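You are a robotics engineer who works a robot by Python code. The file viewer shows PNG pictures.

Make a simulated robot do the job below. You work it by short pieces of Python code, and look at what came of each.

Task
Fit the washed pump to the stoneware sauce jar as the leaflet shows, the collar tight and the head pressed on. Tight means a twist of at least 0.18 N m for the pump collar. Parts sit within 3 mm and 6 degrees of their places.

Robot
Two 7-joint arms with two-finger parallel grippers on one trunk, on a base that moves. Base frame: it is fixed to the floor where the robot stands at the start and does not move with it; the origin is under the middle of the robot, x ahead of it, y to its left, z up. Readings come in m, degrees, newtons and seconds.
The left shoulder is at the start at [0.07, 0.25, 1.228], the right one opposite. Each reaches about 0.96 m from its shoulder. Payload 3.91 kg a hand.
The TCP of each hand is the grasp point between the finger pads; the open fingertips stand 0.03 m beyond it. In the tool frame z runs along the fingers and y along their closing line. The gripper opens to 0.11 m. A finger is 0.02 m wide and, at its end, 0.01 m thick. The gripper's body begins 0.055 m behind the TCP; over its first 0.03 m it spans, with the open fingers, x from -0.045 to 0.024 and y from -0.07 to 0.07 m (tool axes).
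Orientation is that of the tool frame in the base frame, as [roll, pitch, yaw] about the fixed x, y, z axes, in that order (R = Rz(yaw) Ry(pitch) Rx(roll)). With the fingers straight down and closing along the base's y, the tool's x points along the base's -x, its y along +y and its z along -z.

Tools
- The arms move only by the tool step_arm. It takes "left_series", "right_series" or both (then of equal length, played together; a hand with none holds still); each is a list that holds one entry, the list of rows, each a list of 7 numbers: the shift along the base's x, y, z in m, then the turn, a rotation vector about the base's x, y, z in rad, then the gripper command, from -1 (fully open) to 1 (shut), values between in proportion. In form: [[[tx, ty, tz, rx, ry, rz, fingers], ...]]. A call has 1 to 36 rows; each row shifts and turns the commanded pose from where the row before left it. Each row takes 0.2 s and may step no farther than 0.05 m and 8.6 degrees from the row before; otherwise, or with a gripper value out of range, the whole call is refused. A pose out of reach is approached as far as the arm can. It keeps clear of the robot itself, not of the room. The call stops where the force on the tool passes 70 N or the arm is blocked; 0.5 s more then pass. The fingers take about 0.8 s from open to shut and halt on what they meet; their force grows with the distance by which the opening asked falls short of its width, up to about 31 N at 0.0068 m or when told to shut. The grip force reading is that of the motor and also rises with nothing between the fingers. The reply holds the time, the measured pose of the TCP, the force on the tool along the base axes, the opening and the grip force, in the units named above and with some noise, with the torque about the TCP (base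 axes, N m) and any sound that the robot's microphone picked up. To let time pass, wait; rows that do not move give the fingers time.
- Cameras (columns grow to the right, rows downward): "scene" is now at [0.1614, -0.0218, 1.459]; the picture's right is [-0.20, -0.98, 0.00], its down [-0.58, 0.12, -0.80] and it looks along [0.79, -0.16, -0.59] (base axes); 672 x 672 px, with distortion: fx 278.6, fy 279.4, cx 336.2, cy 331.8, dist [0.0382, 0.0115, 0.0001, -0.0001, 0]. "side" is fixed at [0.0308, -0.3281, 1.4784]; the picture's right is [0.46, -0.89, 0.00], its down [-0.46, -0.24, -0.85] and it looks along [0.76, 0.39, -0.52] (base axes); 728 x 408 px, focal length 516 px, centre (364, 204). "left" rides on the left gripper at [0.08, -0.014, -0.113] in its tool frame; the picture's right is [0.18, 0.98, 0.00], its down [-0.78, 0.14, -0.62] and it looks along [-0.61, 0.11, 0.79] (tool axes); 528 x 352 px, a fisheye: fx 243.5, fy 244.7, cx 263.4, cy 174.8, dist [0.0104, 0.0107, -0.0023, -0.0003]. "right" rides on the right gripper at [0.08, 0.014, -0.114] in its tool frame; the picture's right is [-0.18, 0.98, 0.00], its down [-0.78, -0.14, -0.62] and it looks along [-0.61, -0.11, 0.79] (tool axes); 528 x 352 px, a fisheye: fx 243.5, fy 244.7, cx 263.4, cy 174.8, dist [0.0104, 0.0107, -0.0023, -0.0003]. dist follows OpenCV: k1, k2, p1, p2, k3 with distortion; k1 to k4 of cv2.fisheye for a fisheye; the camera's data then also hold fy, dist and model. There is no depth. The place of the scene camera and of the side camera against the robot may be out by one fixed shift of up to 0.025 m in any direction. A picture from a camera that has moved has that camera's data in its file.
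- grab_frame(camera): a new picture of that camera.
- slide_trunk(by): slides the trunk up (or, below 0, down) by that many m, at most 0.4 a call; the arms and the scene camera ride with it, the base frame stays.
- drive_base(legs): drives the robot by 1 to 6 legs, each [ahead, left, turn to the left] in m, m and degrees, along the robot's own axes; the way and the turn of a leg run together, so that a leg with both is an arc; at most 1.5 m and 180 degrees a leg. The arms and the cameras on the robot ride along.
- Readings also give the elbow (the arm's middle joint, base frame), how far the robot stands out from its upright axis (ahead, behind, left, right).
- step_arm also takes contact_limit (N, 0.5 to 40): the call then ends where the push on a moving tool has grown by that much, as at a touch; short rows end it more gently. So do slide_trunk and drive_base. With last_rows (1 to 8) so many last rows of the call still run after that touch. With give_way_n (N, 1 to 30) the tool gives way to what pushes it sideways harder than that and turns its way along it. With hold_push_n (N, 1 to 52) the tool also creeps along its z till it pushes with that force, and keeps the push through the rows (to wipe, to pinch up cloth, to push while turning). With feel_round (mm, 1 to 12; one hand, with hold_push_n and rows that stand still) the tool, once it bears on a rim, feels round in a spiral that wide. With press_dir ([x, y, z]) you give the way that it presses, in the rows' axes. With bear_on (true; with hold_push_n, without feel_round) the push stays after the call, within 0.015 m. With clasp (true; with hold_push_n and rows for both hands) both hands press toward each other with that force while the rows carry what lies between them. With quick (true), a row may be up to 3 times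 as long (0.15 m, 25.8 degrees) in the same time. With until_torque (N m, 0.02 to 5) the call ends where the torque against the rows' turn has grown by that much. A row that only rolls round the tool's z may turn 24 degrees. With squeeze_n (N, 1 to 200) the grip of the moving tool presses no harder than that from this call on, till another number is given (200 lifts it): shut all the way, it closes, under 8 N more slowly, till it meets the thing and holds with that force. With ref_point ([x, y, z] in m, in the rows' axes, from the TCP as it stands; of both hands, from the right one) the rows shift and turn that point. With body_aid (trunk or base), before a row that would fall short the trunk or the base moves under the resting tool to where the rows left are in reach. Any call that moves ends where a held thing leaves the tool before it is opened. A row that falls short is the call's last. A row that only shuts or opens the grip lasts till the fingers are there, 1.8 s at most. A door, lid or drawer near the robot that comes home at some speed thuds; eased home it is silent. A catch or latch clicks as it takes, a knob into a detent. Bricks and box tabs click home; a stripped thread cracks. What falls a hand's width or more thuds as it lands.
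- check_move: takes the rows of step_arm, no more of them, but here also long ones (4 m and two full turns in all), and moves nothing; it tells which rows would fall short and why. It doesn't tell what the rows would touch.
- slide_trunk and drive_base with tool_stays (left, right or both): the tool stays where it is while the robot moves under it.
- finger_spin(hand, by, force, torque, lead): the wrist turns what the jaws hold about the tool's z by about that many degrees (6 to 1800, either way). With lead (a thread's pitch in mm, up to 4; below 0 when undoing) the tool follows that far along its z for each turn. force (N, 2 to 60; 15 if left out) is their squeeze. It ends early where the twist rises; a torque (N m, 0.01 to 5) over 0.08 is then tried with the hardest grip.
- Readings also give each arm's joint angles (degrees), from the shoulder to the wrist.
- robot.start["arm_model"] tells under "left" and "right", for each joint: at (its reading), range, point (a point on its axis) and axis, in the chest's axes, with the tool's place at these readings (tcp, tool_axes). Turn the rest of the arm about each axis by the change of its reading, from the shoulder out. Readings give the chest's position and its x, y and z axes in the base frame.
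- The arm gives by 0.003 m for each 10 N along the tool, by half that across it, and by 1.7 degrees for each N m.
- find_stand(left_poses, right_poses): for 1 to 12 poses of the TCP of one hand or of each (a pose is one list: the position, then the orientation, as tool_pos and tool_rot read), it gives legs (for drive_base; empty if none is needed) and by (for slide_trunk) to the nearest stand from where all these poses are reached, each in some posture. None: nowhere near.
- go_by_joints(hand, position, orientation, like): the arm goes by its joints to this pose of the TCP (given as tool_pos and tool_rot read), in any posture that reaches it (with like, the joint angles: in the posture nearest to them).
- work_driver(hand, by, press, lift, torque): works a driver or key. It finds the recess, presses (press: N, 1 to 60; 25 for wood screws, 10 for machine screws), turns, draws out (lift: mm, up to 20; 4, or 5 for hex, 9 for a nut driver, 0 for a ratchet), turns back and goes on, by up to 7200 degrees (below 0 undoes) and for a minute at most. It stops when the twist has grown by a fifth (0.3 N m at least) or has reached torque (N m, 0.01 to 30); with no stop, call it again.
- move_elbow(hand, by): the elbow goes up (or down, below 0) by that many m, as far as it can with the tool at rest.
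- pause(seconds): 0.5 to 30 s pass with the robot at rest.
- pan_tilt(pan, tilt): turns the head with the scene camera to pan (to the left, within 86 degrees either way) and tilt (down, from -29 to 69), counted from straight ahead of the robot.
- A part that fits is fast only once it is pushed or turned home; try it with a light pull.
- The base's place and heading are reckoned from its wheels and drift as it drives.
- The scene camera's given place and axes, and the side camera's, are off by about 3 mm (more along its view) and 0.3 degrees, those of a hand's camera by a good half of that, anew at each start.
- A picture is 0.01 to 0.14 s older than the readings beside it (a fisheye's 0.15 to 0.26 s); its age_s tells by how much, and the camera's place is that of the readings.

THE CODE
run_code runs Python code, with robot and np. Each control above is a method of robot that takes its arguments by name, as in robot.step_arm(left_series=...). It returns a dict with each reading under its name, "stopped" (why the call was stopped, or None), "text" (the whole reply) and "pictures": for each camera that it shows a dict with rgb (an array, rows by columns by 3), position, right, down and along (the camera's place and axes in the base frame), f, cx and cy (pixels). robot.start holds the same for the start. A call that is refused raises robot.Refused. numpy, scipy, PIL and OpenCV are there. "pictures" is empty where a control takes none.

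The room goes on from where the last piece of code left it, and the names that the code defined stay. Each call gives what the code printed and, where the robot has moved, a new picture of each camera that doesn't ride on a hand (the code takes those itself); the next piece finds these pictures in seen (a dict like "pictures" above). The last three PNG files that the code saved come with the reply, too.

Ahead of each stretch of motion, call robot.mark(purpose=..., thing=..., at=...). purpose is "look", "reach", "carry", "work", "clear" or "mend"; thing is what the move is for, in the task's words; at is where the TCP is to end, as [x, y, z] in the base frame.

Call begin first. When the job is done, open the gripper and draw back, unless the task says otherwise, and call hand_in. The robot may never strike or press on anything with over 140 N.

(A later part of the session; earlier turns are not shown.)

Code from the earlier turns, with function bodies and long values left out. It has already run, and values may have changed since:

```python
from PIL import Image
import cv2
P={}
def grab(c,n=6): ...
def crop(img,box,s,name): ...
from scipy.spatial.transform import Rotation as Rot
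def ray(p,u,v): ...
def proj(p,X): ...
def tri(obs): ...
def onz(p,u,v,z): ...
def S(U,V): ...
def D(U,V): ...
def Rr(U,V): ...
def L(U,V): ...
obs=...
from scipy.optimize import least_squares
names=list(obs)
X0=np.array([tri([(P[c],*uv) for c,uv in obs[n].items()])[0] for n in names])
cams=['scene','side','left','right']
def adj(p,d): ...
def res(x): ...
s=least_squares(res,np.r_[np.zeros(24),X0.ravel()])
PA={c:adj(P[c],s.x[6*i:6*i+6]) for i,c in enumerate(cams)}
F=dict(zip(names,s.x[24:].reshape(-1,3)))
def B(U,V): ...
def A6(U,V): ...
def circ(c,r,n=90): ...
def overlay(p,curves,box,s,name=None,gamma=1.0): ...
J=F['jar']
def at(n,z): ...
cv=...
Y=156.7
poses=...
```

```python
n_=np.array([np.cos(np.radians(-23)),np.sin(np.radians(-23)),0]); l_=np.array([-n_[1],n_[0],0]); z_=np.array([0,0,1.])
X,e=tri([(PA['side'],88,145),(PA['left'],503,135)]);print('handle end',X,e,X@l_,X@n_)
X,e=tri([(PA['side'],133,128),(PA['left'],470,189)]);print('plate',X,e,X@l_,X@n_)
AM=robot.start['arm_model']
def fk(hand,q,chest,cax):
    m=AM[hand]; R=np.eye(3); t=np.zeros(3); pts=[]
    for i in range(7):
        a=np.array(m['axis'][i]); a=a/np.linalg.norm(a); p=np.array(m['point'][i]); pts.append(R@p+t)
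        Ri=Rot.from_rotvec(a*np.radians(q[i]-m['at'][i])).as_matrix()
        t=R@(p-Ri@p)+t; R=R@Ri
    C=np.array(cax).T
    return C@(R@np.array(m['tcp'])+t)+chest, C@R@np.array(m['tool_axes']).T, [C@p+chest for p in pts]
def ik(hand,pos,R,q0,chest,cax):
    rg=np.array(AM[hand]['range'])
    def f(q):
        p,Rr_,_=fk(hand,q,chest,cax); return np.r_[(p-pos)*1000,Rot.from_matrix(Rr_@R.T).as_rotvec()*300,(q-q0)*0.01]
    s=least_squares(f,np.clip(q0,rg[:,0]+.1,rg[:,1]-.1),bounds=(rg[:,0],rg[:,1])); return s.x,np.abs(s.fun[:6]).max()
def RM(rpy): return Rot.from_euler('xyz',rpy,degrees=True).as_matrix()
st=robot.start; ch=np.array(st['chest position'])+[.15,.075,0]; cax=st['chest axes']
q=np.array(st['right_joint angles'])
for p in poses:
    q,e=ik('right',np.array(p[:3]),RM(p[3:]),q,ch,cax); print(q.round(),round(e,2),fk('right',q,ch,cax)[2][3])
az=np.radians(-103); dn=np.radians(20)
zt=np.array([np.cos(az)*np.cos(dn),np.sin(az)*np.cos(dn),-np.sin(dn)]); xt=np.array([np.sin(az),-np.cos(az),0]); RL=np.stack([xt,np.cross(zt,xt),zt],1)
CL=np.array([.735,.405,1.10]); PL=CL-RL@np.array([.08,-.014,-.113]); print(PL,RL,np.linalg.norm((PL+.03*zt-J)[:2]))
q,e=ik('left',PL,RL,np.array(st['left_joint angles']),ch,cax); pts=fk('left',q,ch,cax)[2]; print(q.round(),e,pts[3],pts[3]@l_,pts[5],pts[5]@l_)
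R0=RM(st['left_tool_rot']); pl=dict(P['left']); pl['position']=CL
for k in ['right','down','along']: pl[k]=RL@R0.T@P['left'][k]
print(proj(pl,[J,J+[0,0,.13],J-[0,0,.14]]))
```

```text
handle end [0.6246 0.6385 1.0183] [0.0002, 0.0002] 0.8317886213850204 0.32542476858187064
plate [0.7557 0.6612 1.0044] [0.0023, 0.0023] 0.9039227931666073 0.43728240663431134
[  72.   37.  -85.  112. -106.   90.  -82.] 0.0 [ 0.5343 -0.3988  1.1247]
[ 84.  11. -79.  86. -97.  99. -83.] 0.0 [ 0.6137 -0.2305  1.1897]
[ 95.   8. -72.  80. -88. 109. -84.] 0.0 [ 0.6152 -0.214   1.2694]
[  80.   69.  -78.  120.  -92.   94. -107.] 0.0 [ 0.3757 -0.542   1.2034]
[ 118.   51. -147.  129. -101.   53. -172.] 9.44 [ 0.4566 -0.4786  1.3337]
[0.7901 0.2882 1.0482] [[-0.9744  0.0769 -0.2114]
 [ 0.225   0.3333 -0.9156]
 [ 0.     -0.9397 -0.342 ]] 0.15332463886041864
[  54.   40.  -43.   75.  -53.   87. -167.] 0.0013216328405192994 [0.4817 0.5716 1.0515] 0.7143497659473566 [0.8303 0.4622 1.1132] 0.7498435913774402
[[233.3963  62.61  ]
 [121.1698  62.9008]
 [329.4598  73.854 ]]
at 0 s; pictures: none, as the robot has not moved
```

```python
robot.mark(purpose='reach',thing='gasket ring of the pump (step up to the bench)',at=[0.618,-0.19,1.258])
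r=robot.drive_base(legs=[[0.15,0.07,0]]); print(r['text'])
last=r
```

```text
t: 2.1
left_tool_pos: [0.808, 0.294, 1.1721]
left_tool_rot: [-180.0, -0.1, -179.9]
left_force: [0.5, -0.4, 0.0]
left_torque: [0.04, -0.01, -0.04]
left_gripper_width: 0.11
left_grip_force: 0.0
left_joint angles: [92.4, 35.9, -73.2, 83.2, -90.3, 108.2, -132.4]
left_elbow: [0.5503, 0.541, 1.2441]
right_tool_pos: [0.616, -0.1883, 1.2579]
right_tool_rot: [-180.0, -0.1, -179.9]
right_force: [-1.0, -0.5, -1.0]
right_torque: [-0.01, -0.02, -0.03]
right_gripper_width: 0.1099
right_grip_force: 0.1
right_joint angles: [101.3, 53.0, -67.3, 114.5, -69.1, 115.2, -112.5]
right_elbow: [0.4651, -0.4891, 1.2841]
trunk travel left (down, up): [-0.663, 0.277]
robot x, y, heading: [0.149, 0.07, 0.1]
stands out: [0.717, 0.29, 0.551, 0.639]
chest position: [0.1526, 0.0691, 1.2277]
chest axes: [[1.0, 0.0021, -0.004], [-0.0021, 1.0, 0.0002], [0.004, -0.0002, 1.0]]
head pan, tilt: [-11.4, 36.2]
at 2 s; pictures: scene, side
```

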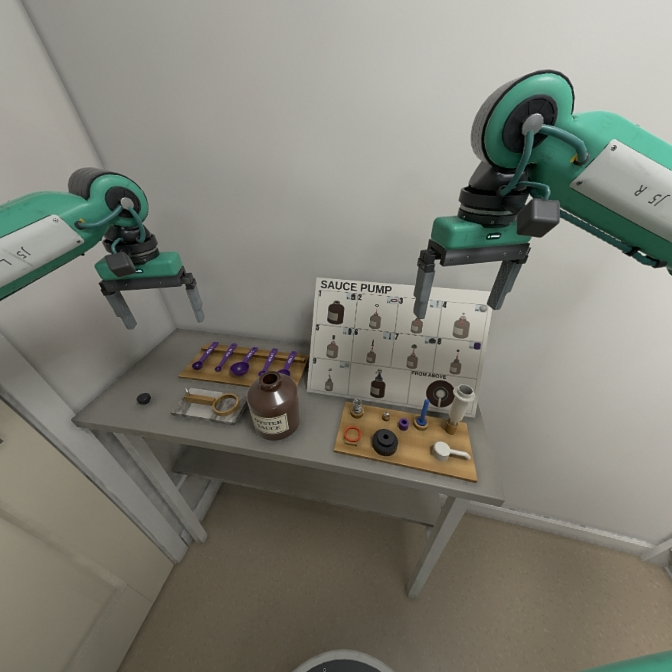

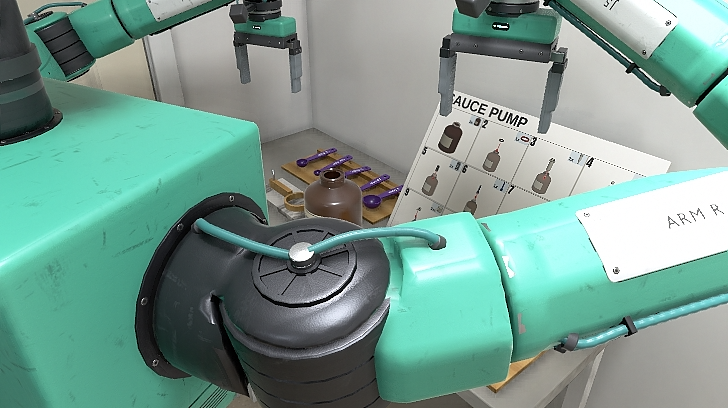

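```python
P1={c:grab(c,6) for c in cams}
for c in cams: print(c,P1[c]['position'])
crop(P1['right']['rgb'],(0,0,528,352),2,'a.png')
crop(P1['scene']['rgb'],(300,270,500,490),5,'b.png')
crop(P1['scene']['rgb'],(235,360,315,445),11,'c.png')
CMD={h:dict(p=np.array(last[h+'_tool_pos']),R=RM(last[h+'_tool_rot']),g=-1.0) for h in ['left','right']}
def gw(w): return float(np.clip(1-2*w/0.11,-1,1))
from scipy.spatial.transform import Slerp
def mkrows(hand,way,R=None,g=None,n=None,step=0.04,rstep=7.5,blend=0.04,rspan=(0,1),gspan=(0,.7)):
    c=CMD[hand]; pts=[c['p']]+[np.array(w,float) for w in way]
    path=[pts[0]]
    for i in range(1,len(pts)-1):
        a,b,d=pts[i-1],pts[i],pts[i+1]; la,ld=np.linalg.norm(b-a),np.linalg.norm(d-b)
        A=b+(a-b)*min(blend,la*.5)/max(la,1e-9); Dd=b+(d-b)*min(blend,ld*.5)/max(ld,1e-9)
        for t in np.linspace(0,1,12): path.append((1-t)**2*A+2*t*(1-t)*b+t*t*Dd)
    path.append(pts[-1]); path=np.array(path); sl=np.r_[0,np.cumsum(np.linalg.norm(np.diff(path,axis=0),axis=1))]
    rv=np.zeros(3) if R is None else Rot.from_matrix(R@c['R'].T).as_rotvec()
    def prof(n):
        w=np.minimum(np.minimum(np.arange(1,n+1),np.arange(n,0,-1))/2.5,1); return np.r_[0,np.cumsum(w)/w.sum()]
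    fr=lambda u,sp: np.clip((u-sp[0])/(sp[1]-sp[0]),0,1)
    if n is None:
        n=1
        while np.diff(prof(n)).max()*sl[-1]>step or np.diff(fr(prof(n),rspan)).max()*np.degrees(np.linalg.norm(rv))>rstep: n+=1
    u=prof(n); pp=np.stack([np.interp(u*sl[-1],sl,path[:,k]) for k in range(3)],1); ur=fr(u,rspan)
    gg=c['g']+( (c['g'] if g is None else g)-c['g'])*fr(u,gspan)
    return [[*map(float,pp[i+1]-pp[i]),*map(float,rv*(ur[i+1]-ur[i])),float(gg[i+1])] for i in range(n)]
RD=RM([180,0,157])
for roll in [0,-15,15]:
    RL2=RL@Rot.from_euler('z',roll,degrees=True).as_matrix(); PL2=CL-RL2@np.array([.08,-.014,-.113])
    q,e=ik('left',PL2,RL2,np.array(last['left_joint angles']),np.array(last['chest position']),last['chest axes'])
    print(roll,PL2,q.round(),robot.check_move(left_series=[mkrows('left',[PL2],RL2)])['text'])
print(robot.check_move(right_series=[mkrows('right',[[.6535,-.048,.99]],RD)])['text'])
```

```text
scene [0.3085 0.0485 1.459 ]
side [ 0.0308 -0.3281  1.4784]
left [0.729  0.2792 1.2838]
right [ 0.536  -0.1738  1.3716]
0 [0.7901 0.2882 1.0482] [  54.   40.  -43.   74.  -53.   88. -168.] every row is in reach
-15 [0.7855 0.2964 1.0292] [  54.   42.  -46.   74.  -51.   87. -156.] every row is in reach
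15 [0.7894 0.2809 1.0681] [  45.   25.  -14.   75.  -75.  104. -172.] every row is in reach
every row is in reach
at 2 s; pictures: scene, side, a.png, b.png, c.png
```

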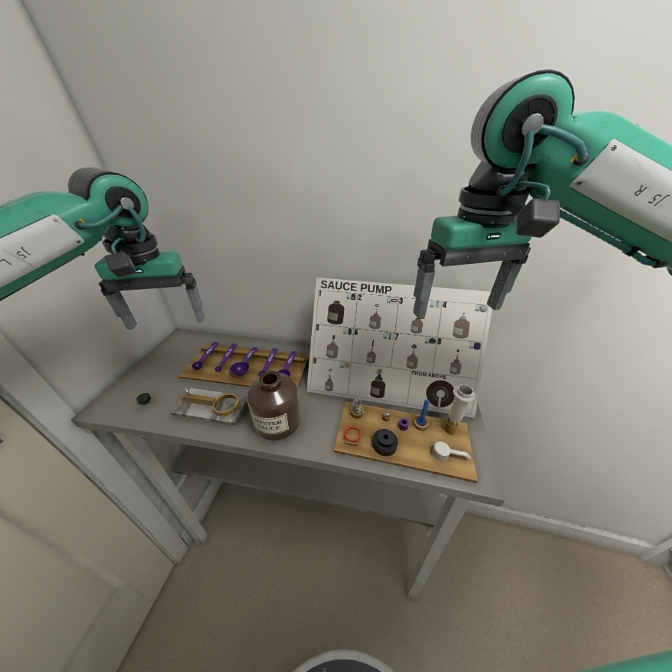

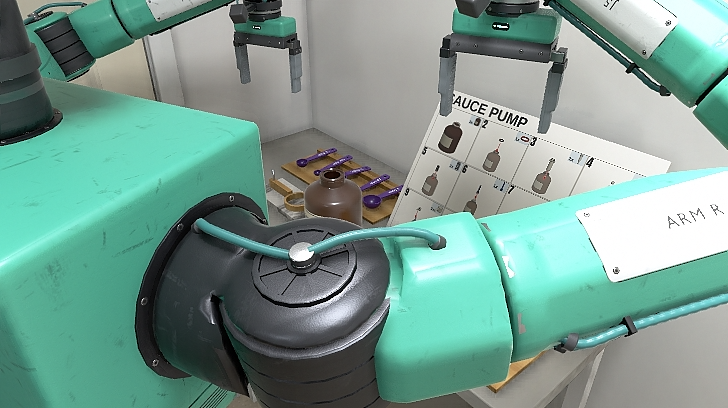

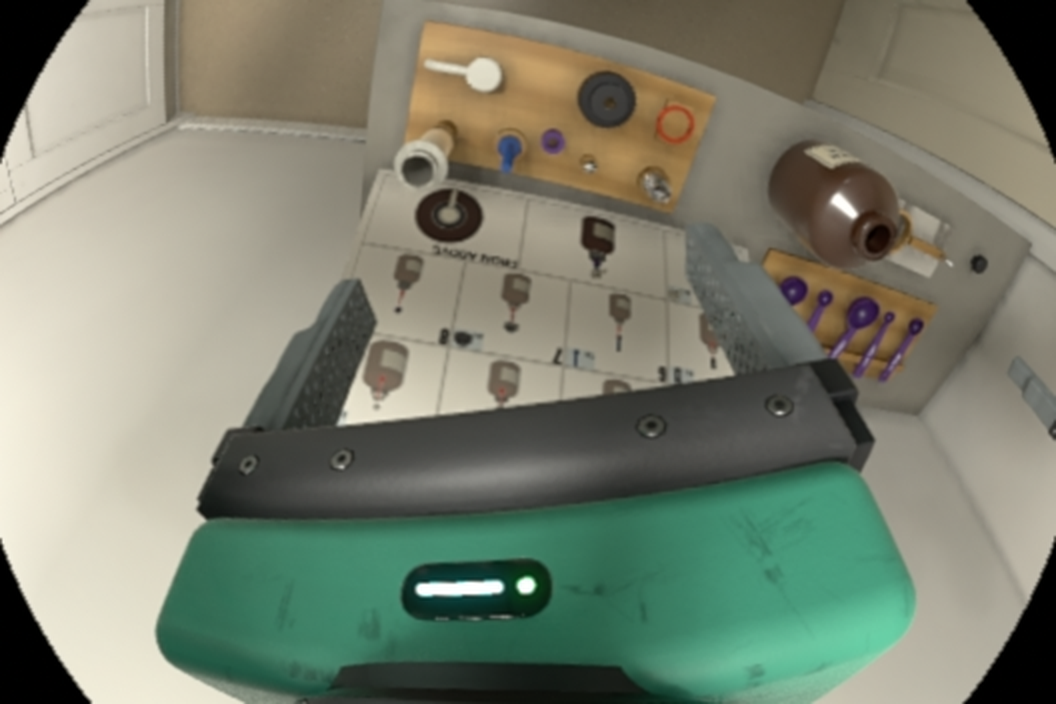

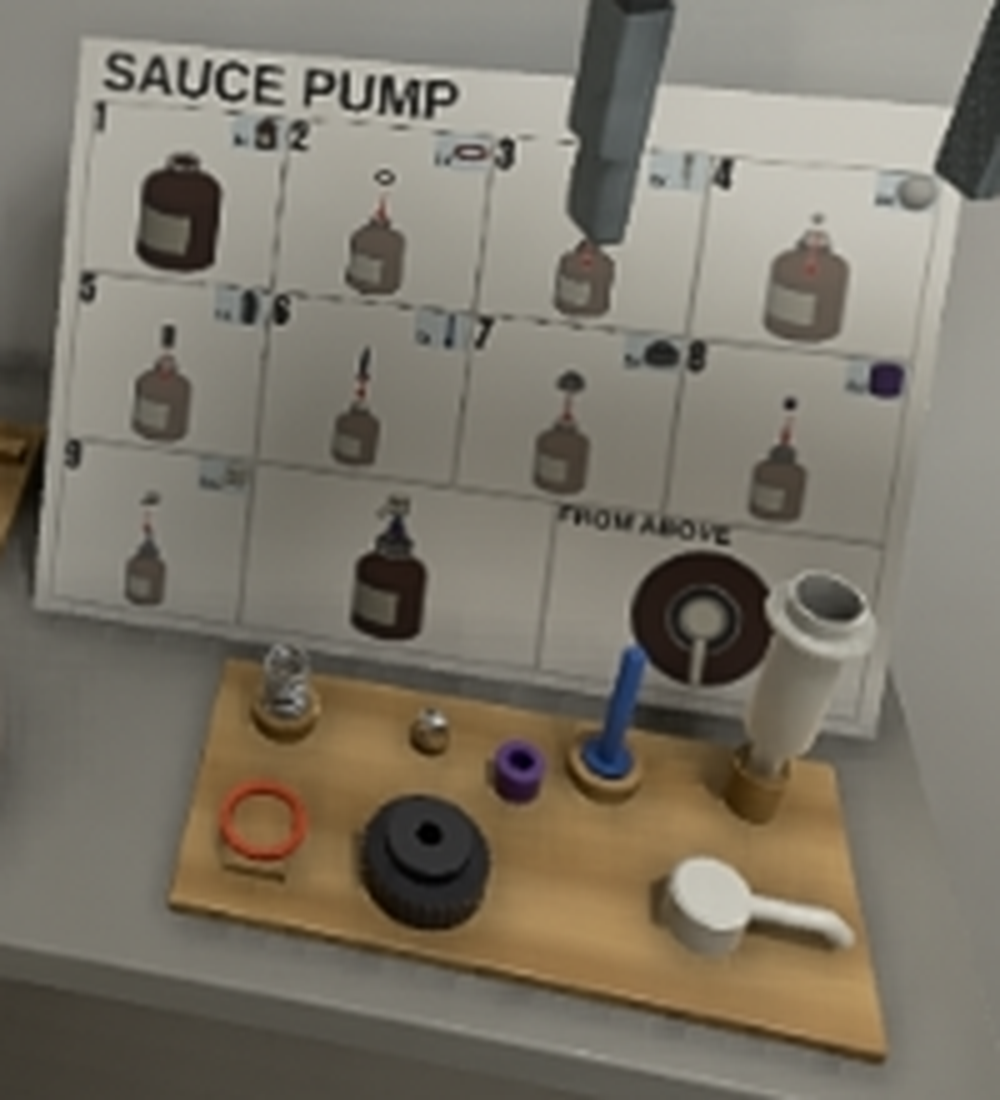

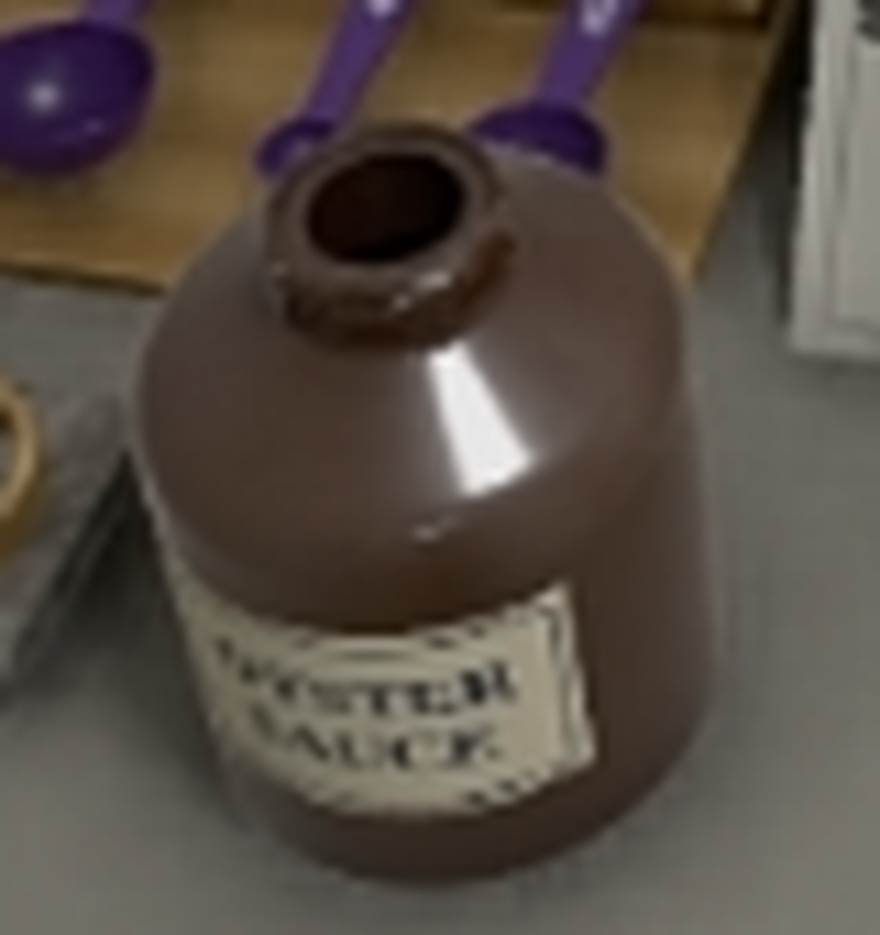

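```python
def commit(hand,rows):
    c=CMD[hand]
    for w in rows:
        c['p']=c['p']+np.array(w[:3]); c['R']=Rot.from_rotvec(w[3:6]).as_matrix()@c['R']; c['g']=w[6]
def sync(hand,r):
    CMD[hand]['p']=np.array(r[hand+'_tool_pos']); CMD[hand]['R']=RM(r[hand+'_tool_rot'])
def show(r,h='right'):
    print('t',r['t'],'stopped',r['stopped'],'| pos',r[h+'_tool_pos'],'rot',r[h+'_tool_rot'],'F',r[h+'_force'],'T',r[h+'_torque'],'w',r[h+'_gripper_width'],'gf',r[h+'_grip_force'],'q',r[h+'_joint angles'],'| cmd',CMD[h]['p'],'chest',r['chest position'])
    for ln in r['text'].split('\n'):
        if not ln.startswith(('t:','left_','right_','trunk travel','robot x','stands out','chest','head pan')): print('  >>',ln)
def run(rows,hand='right',**kw):
    global last
    r=robot.step_arm(**{hand+'_series':[rows]},**kw); commit(hand,rows); last=r
    if r['stopped'] or 'hold_push_n' in kw or 'give_way_n' in kw: sync(hand,r)
    show(r,hand); return r
RL2=RL@Rot.from_euler('z',-8,degrees=True).as_matrix(); PL2=np.array([.735,.40,1.10])-RL2@np.array([.08,-.014,-.113])
lr=mkrows('left',[PL2],RL2); rr=mkrows('right',[[.6535,-.048,1.06],[.6535,-.048,.985]],RD,g=gw(.056),n=len(lr))
robot.mark(purpose='reach',thing='gasket ring of the pump',at=[.6535,-.048,.927])
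r=robot.step_arm(left_series=[lr],right_series=[rr]); commit('left',lr); commit('right',rr); last=r
show(r);show(r,'left'); print(r['pictures'].keys())
P2={c:grab(c,6) for c in cams}; r2=r
crop(P2['right']['rgb'],(120,0,440,220),4,'a.png')
crop(P2['left']['rgb'],(60,0,400,200),4,'b.png')
```

```text
t 5.4 stopped None | pos [0.6521, -0.0482, 0.986] rot [179.9, -0.1, 157.0] F [-1.0, -0.9, 0.2] T [0.0, -0.01, 0.01] w 0.0559 gf 0.1 q [87.5, 37.2, -95.0, 114.3, -94.7, 84.7, -79.5] | cmd [ 0.6535 -0.048   0.985 ] chest [0.1526, 0.0709, 1.2274]
  >> left joints allow a turn about the tool's z of: [10.0, -360.0]
  >> right joints allow a turn about the tool's z of: [250.0, -90.0]
t 5.4 stopped None | pos [0.7891, 0.288, 1.0368] rot [-110.4, -7.7, 169.9] F [-0.5, 0.1, -0.3] T [-0.04, 0.02, -0.01] w 0.11 gf 0.2 q [57.1, 43.4, -52.3, 74.9, -47.4, 83.5, -163.0] | cmd [0.7883 0.2875 1.0379] chest [0.1526, 0.0709, 1.2274]
  >> left joints allow a turn about the tool's z of: [10.0, -360.0]
  >> right joints allow a turn about the tool's z of: [250.0, -90.0]
dict_keys([])
at 5 s; pictures: scene, side, a.png, b.png
```

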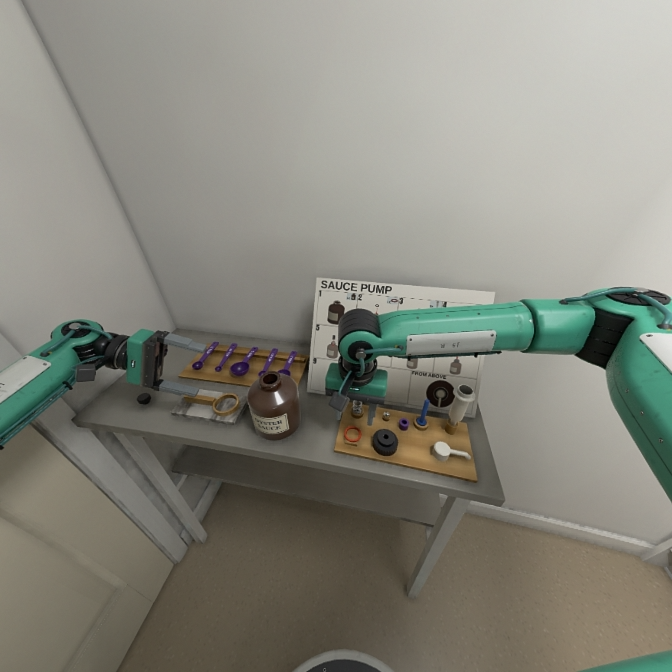

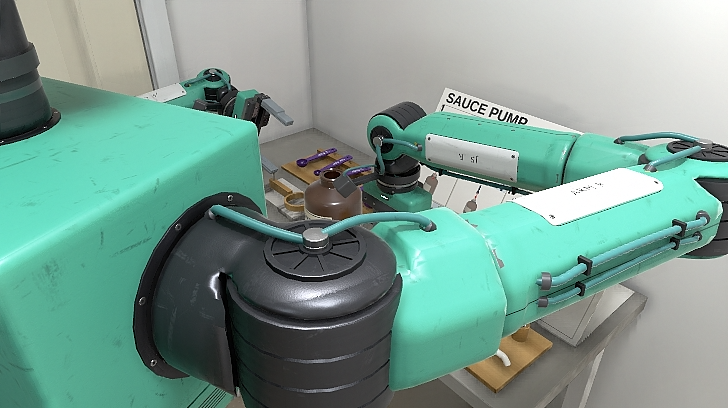

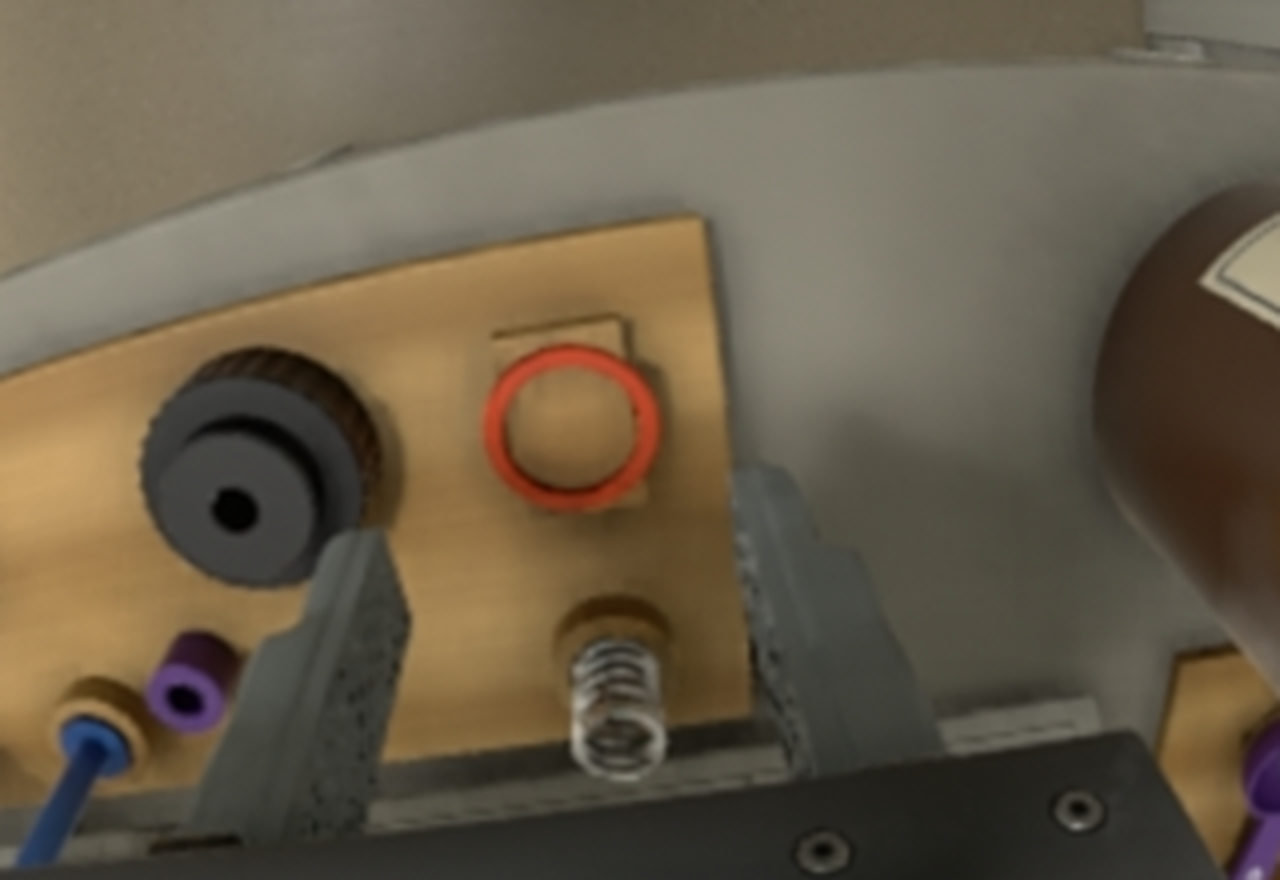

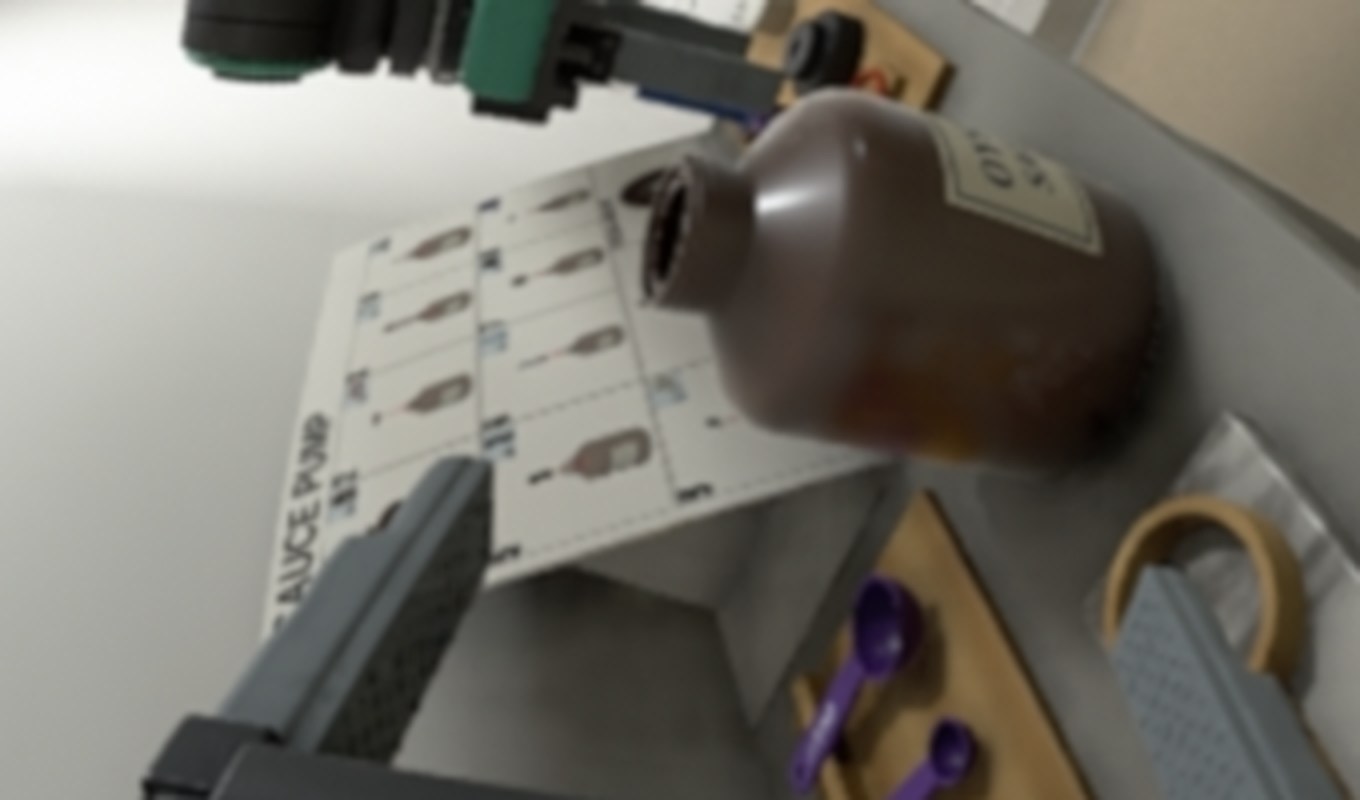

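```python
for i in range(4): 
    p=robot.grab_frame(camera='right')['pictures']['right']; print(p['position'],p['along'],p['right'])
Rt=RM(r2['right_tool_rot']); pt=np.array(r2['right_tool_pos']); p=P2['right']
print('cam in tool',Rt.T@(p['position']-pt),Rt.T@p['right'],Rt.T@p['down'],Rt.T@p['along'])
def line(a,b,n=20): return np.linspace(np.array(a,float),np.array(b,float),n)
def fingers(w):
    c=[]
    for sg in (-1,1):
        y=sg*w/2
        c+=[line([.01,y,.03],[-.01,y,.03]),line([.01,y,.03],[.01,y,-.03],40),line([-.01,y,.03],[-.01,y,-.03],40),line([.01,y,.03],[.01,y+sg*.01,.03],10)]
    return c
overlay(p,[c@Rt.T+pt for c in fingers(.0559)]+[circ(F['ring'],.0195)],(150,45,360,215),6,'a.png')
crop(P1['right']['rgb'],(190,0,460,140),5,'b.png')
crop(P2['left']['rgb'],(200,20,270,95),12,'c.png')
```

```text
[ 0.5836 -0.004   1.098 ] [ 0.5145 -0.335  -0.7894] [0.5471 0.837  0.0012]
[ 0.5836 -0.004   1.098 ] [ 0.5145 -0.335  -0.7894] [0.5471 0.837  0.0012]
[ 0.5836 -0.004   1.098 ] [ 0.5145 -0.335  -0.7894] [0.5471 0.837  0.0012]
[ 0.5836 -0.004   1.098 ] [ 0.5145 -0.335  -0.7894] [0.5471 0.837  0.0012]
cam in tool [ 0.0805  0.0141 -0.1118] [-0.1766  0.9842  0.0002] [-0.7758 -0.1391 -0.6155] [-0.6059 -0.1087  0.7882]
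at 5 s; pictures: a.png, b.png, c.png
```

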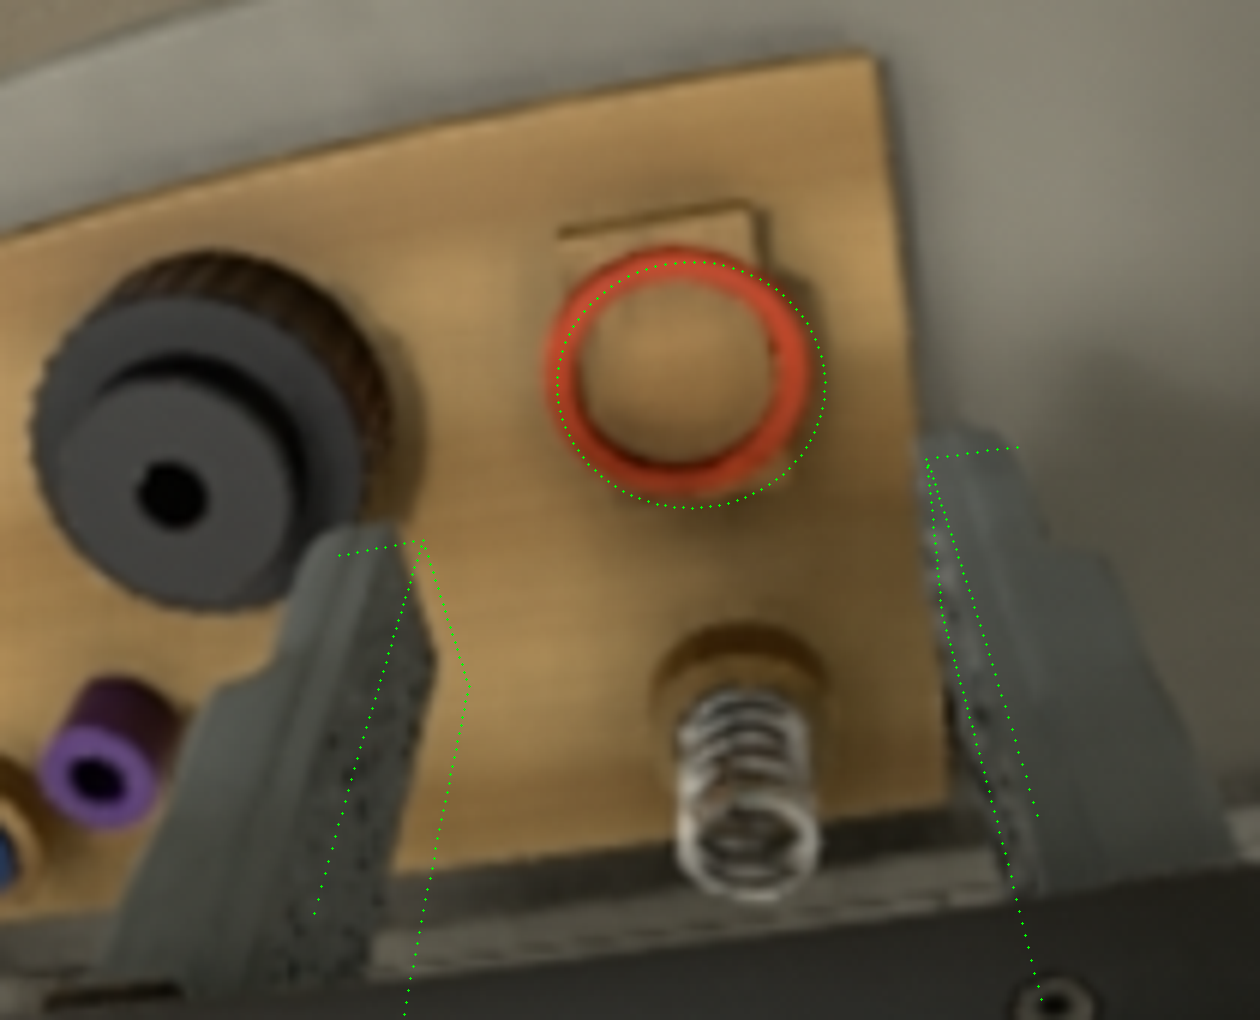

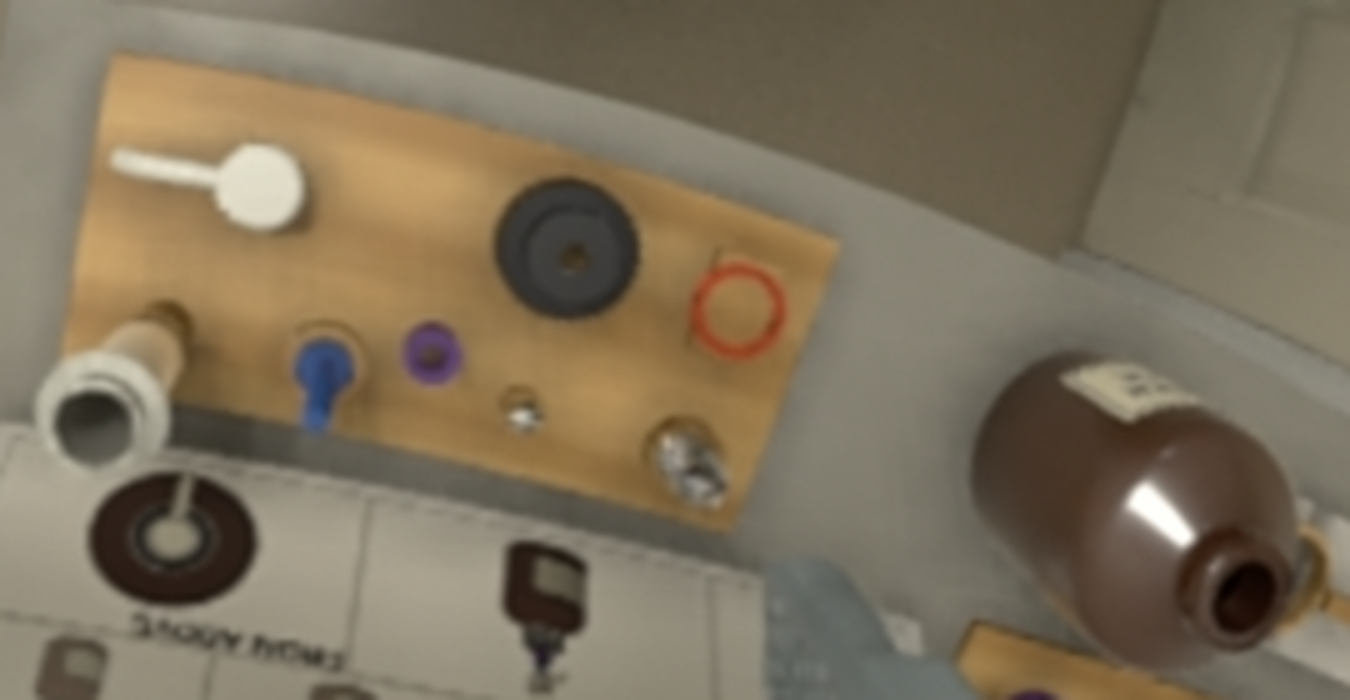

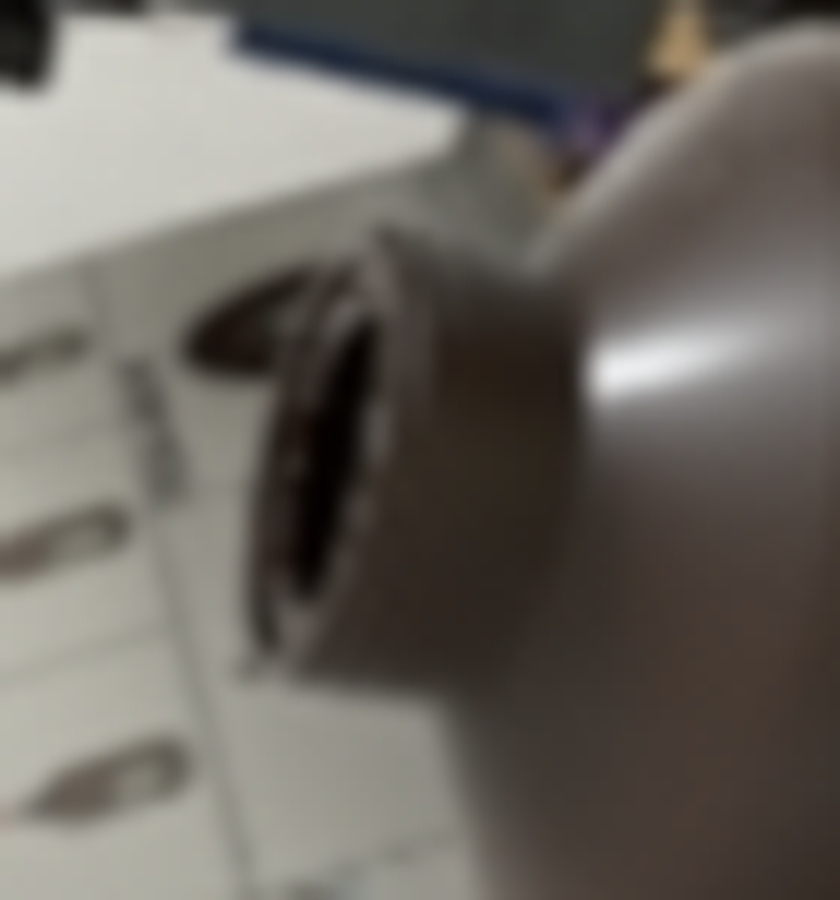

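```python
def tile(items,name):
    ims=[]
    for img,box,s in items:
        im=Image.fromarray(img).crop(box); ims.append(np.array(im.resize((im.width*s,im.height*s),Image.BICUBIC)))
    Image.fromarray(np.hstack(ims)).save(name)
tile([(P['right']['rgb'],(145,130,205,220),10),(P1['right']['rgb'],(330,100,390,190),10)],'a.png')
tile([(P2['right']['rgb'],(180,120,240,210),10),(P2['right']['rgb'],(290,105,350,195),10)],'b.png')
crop(P2['right']['rgb'],(0,0,528,300),2.5,'c.png')
```

```text
at 5 s; pictures: a.png, b.png, c.png
```

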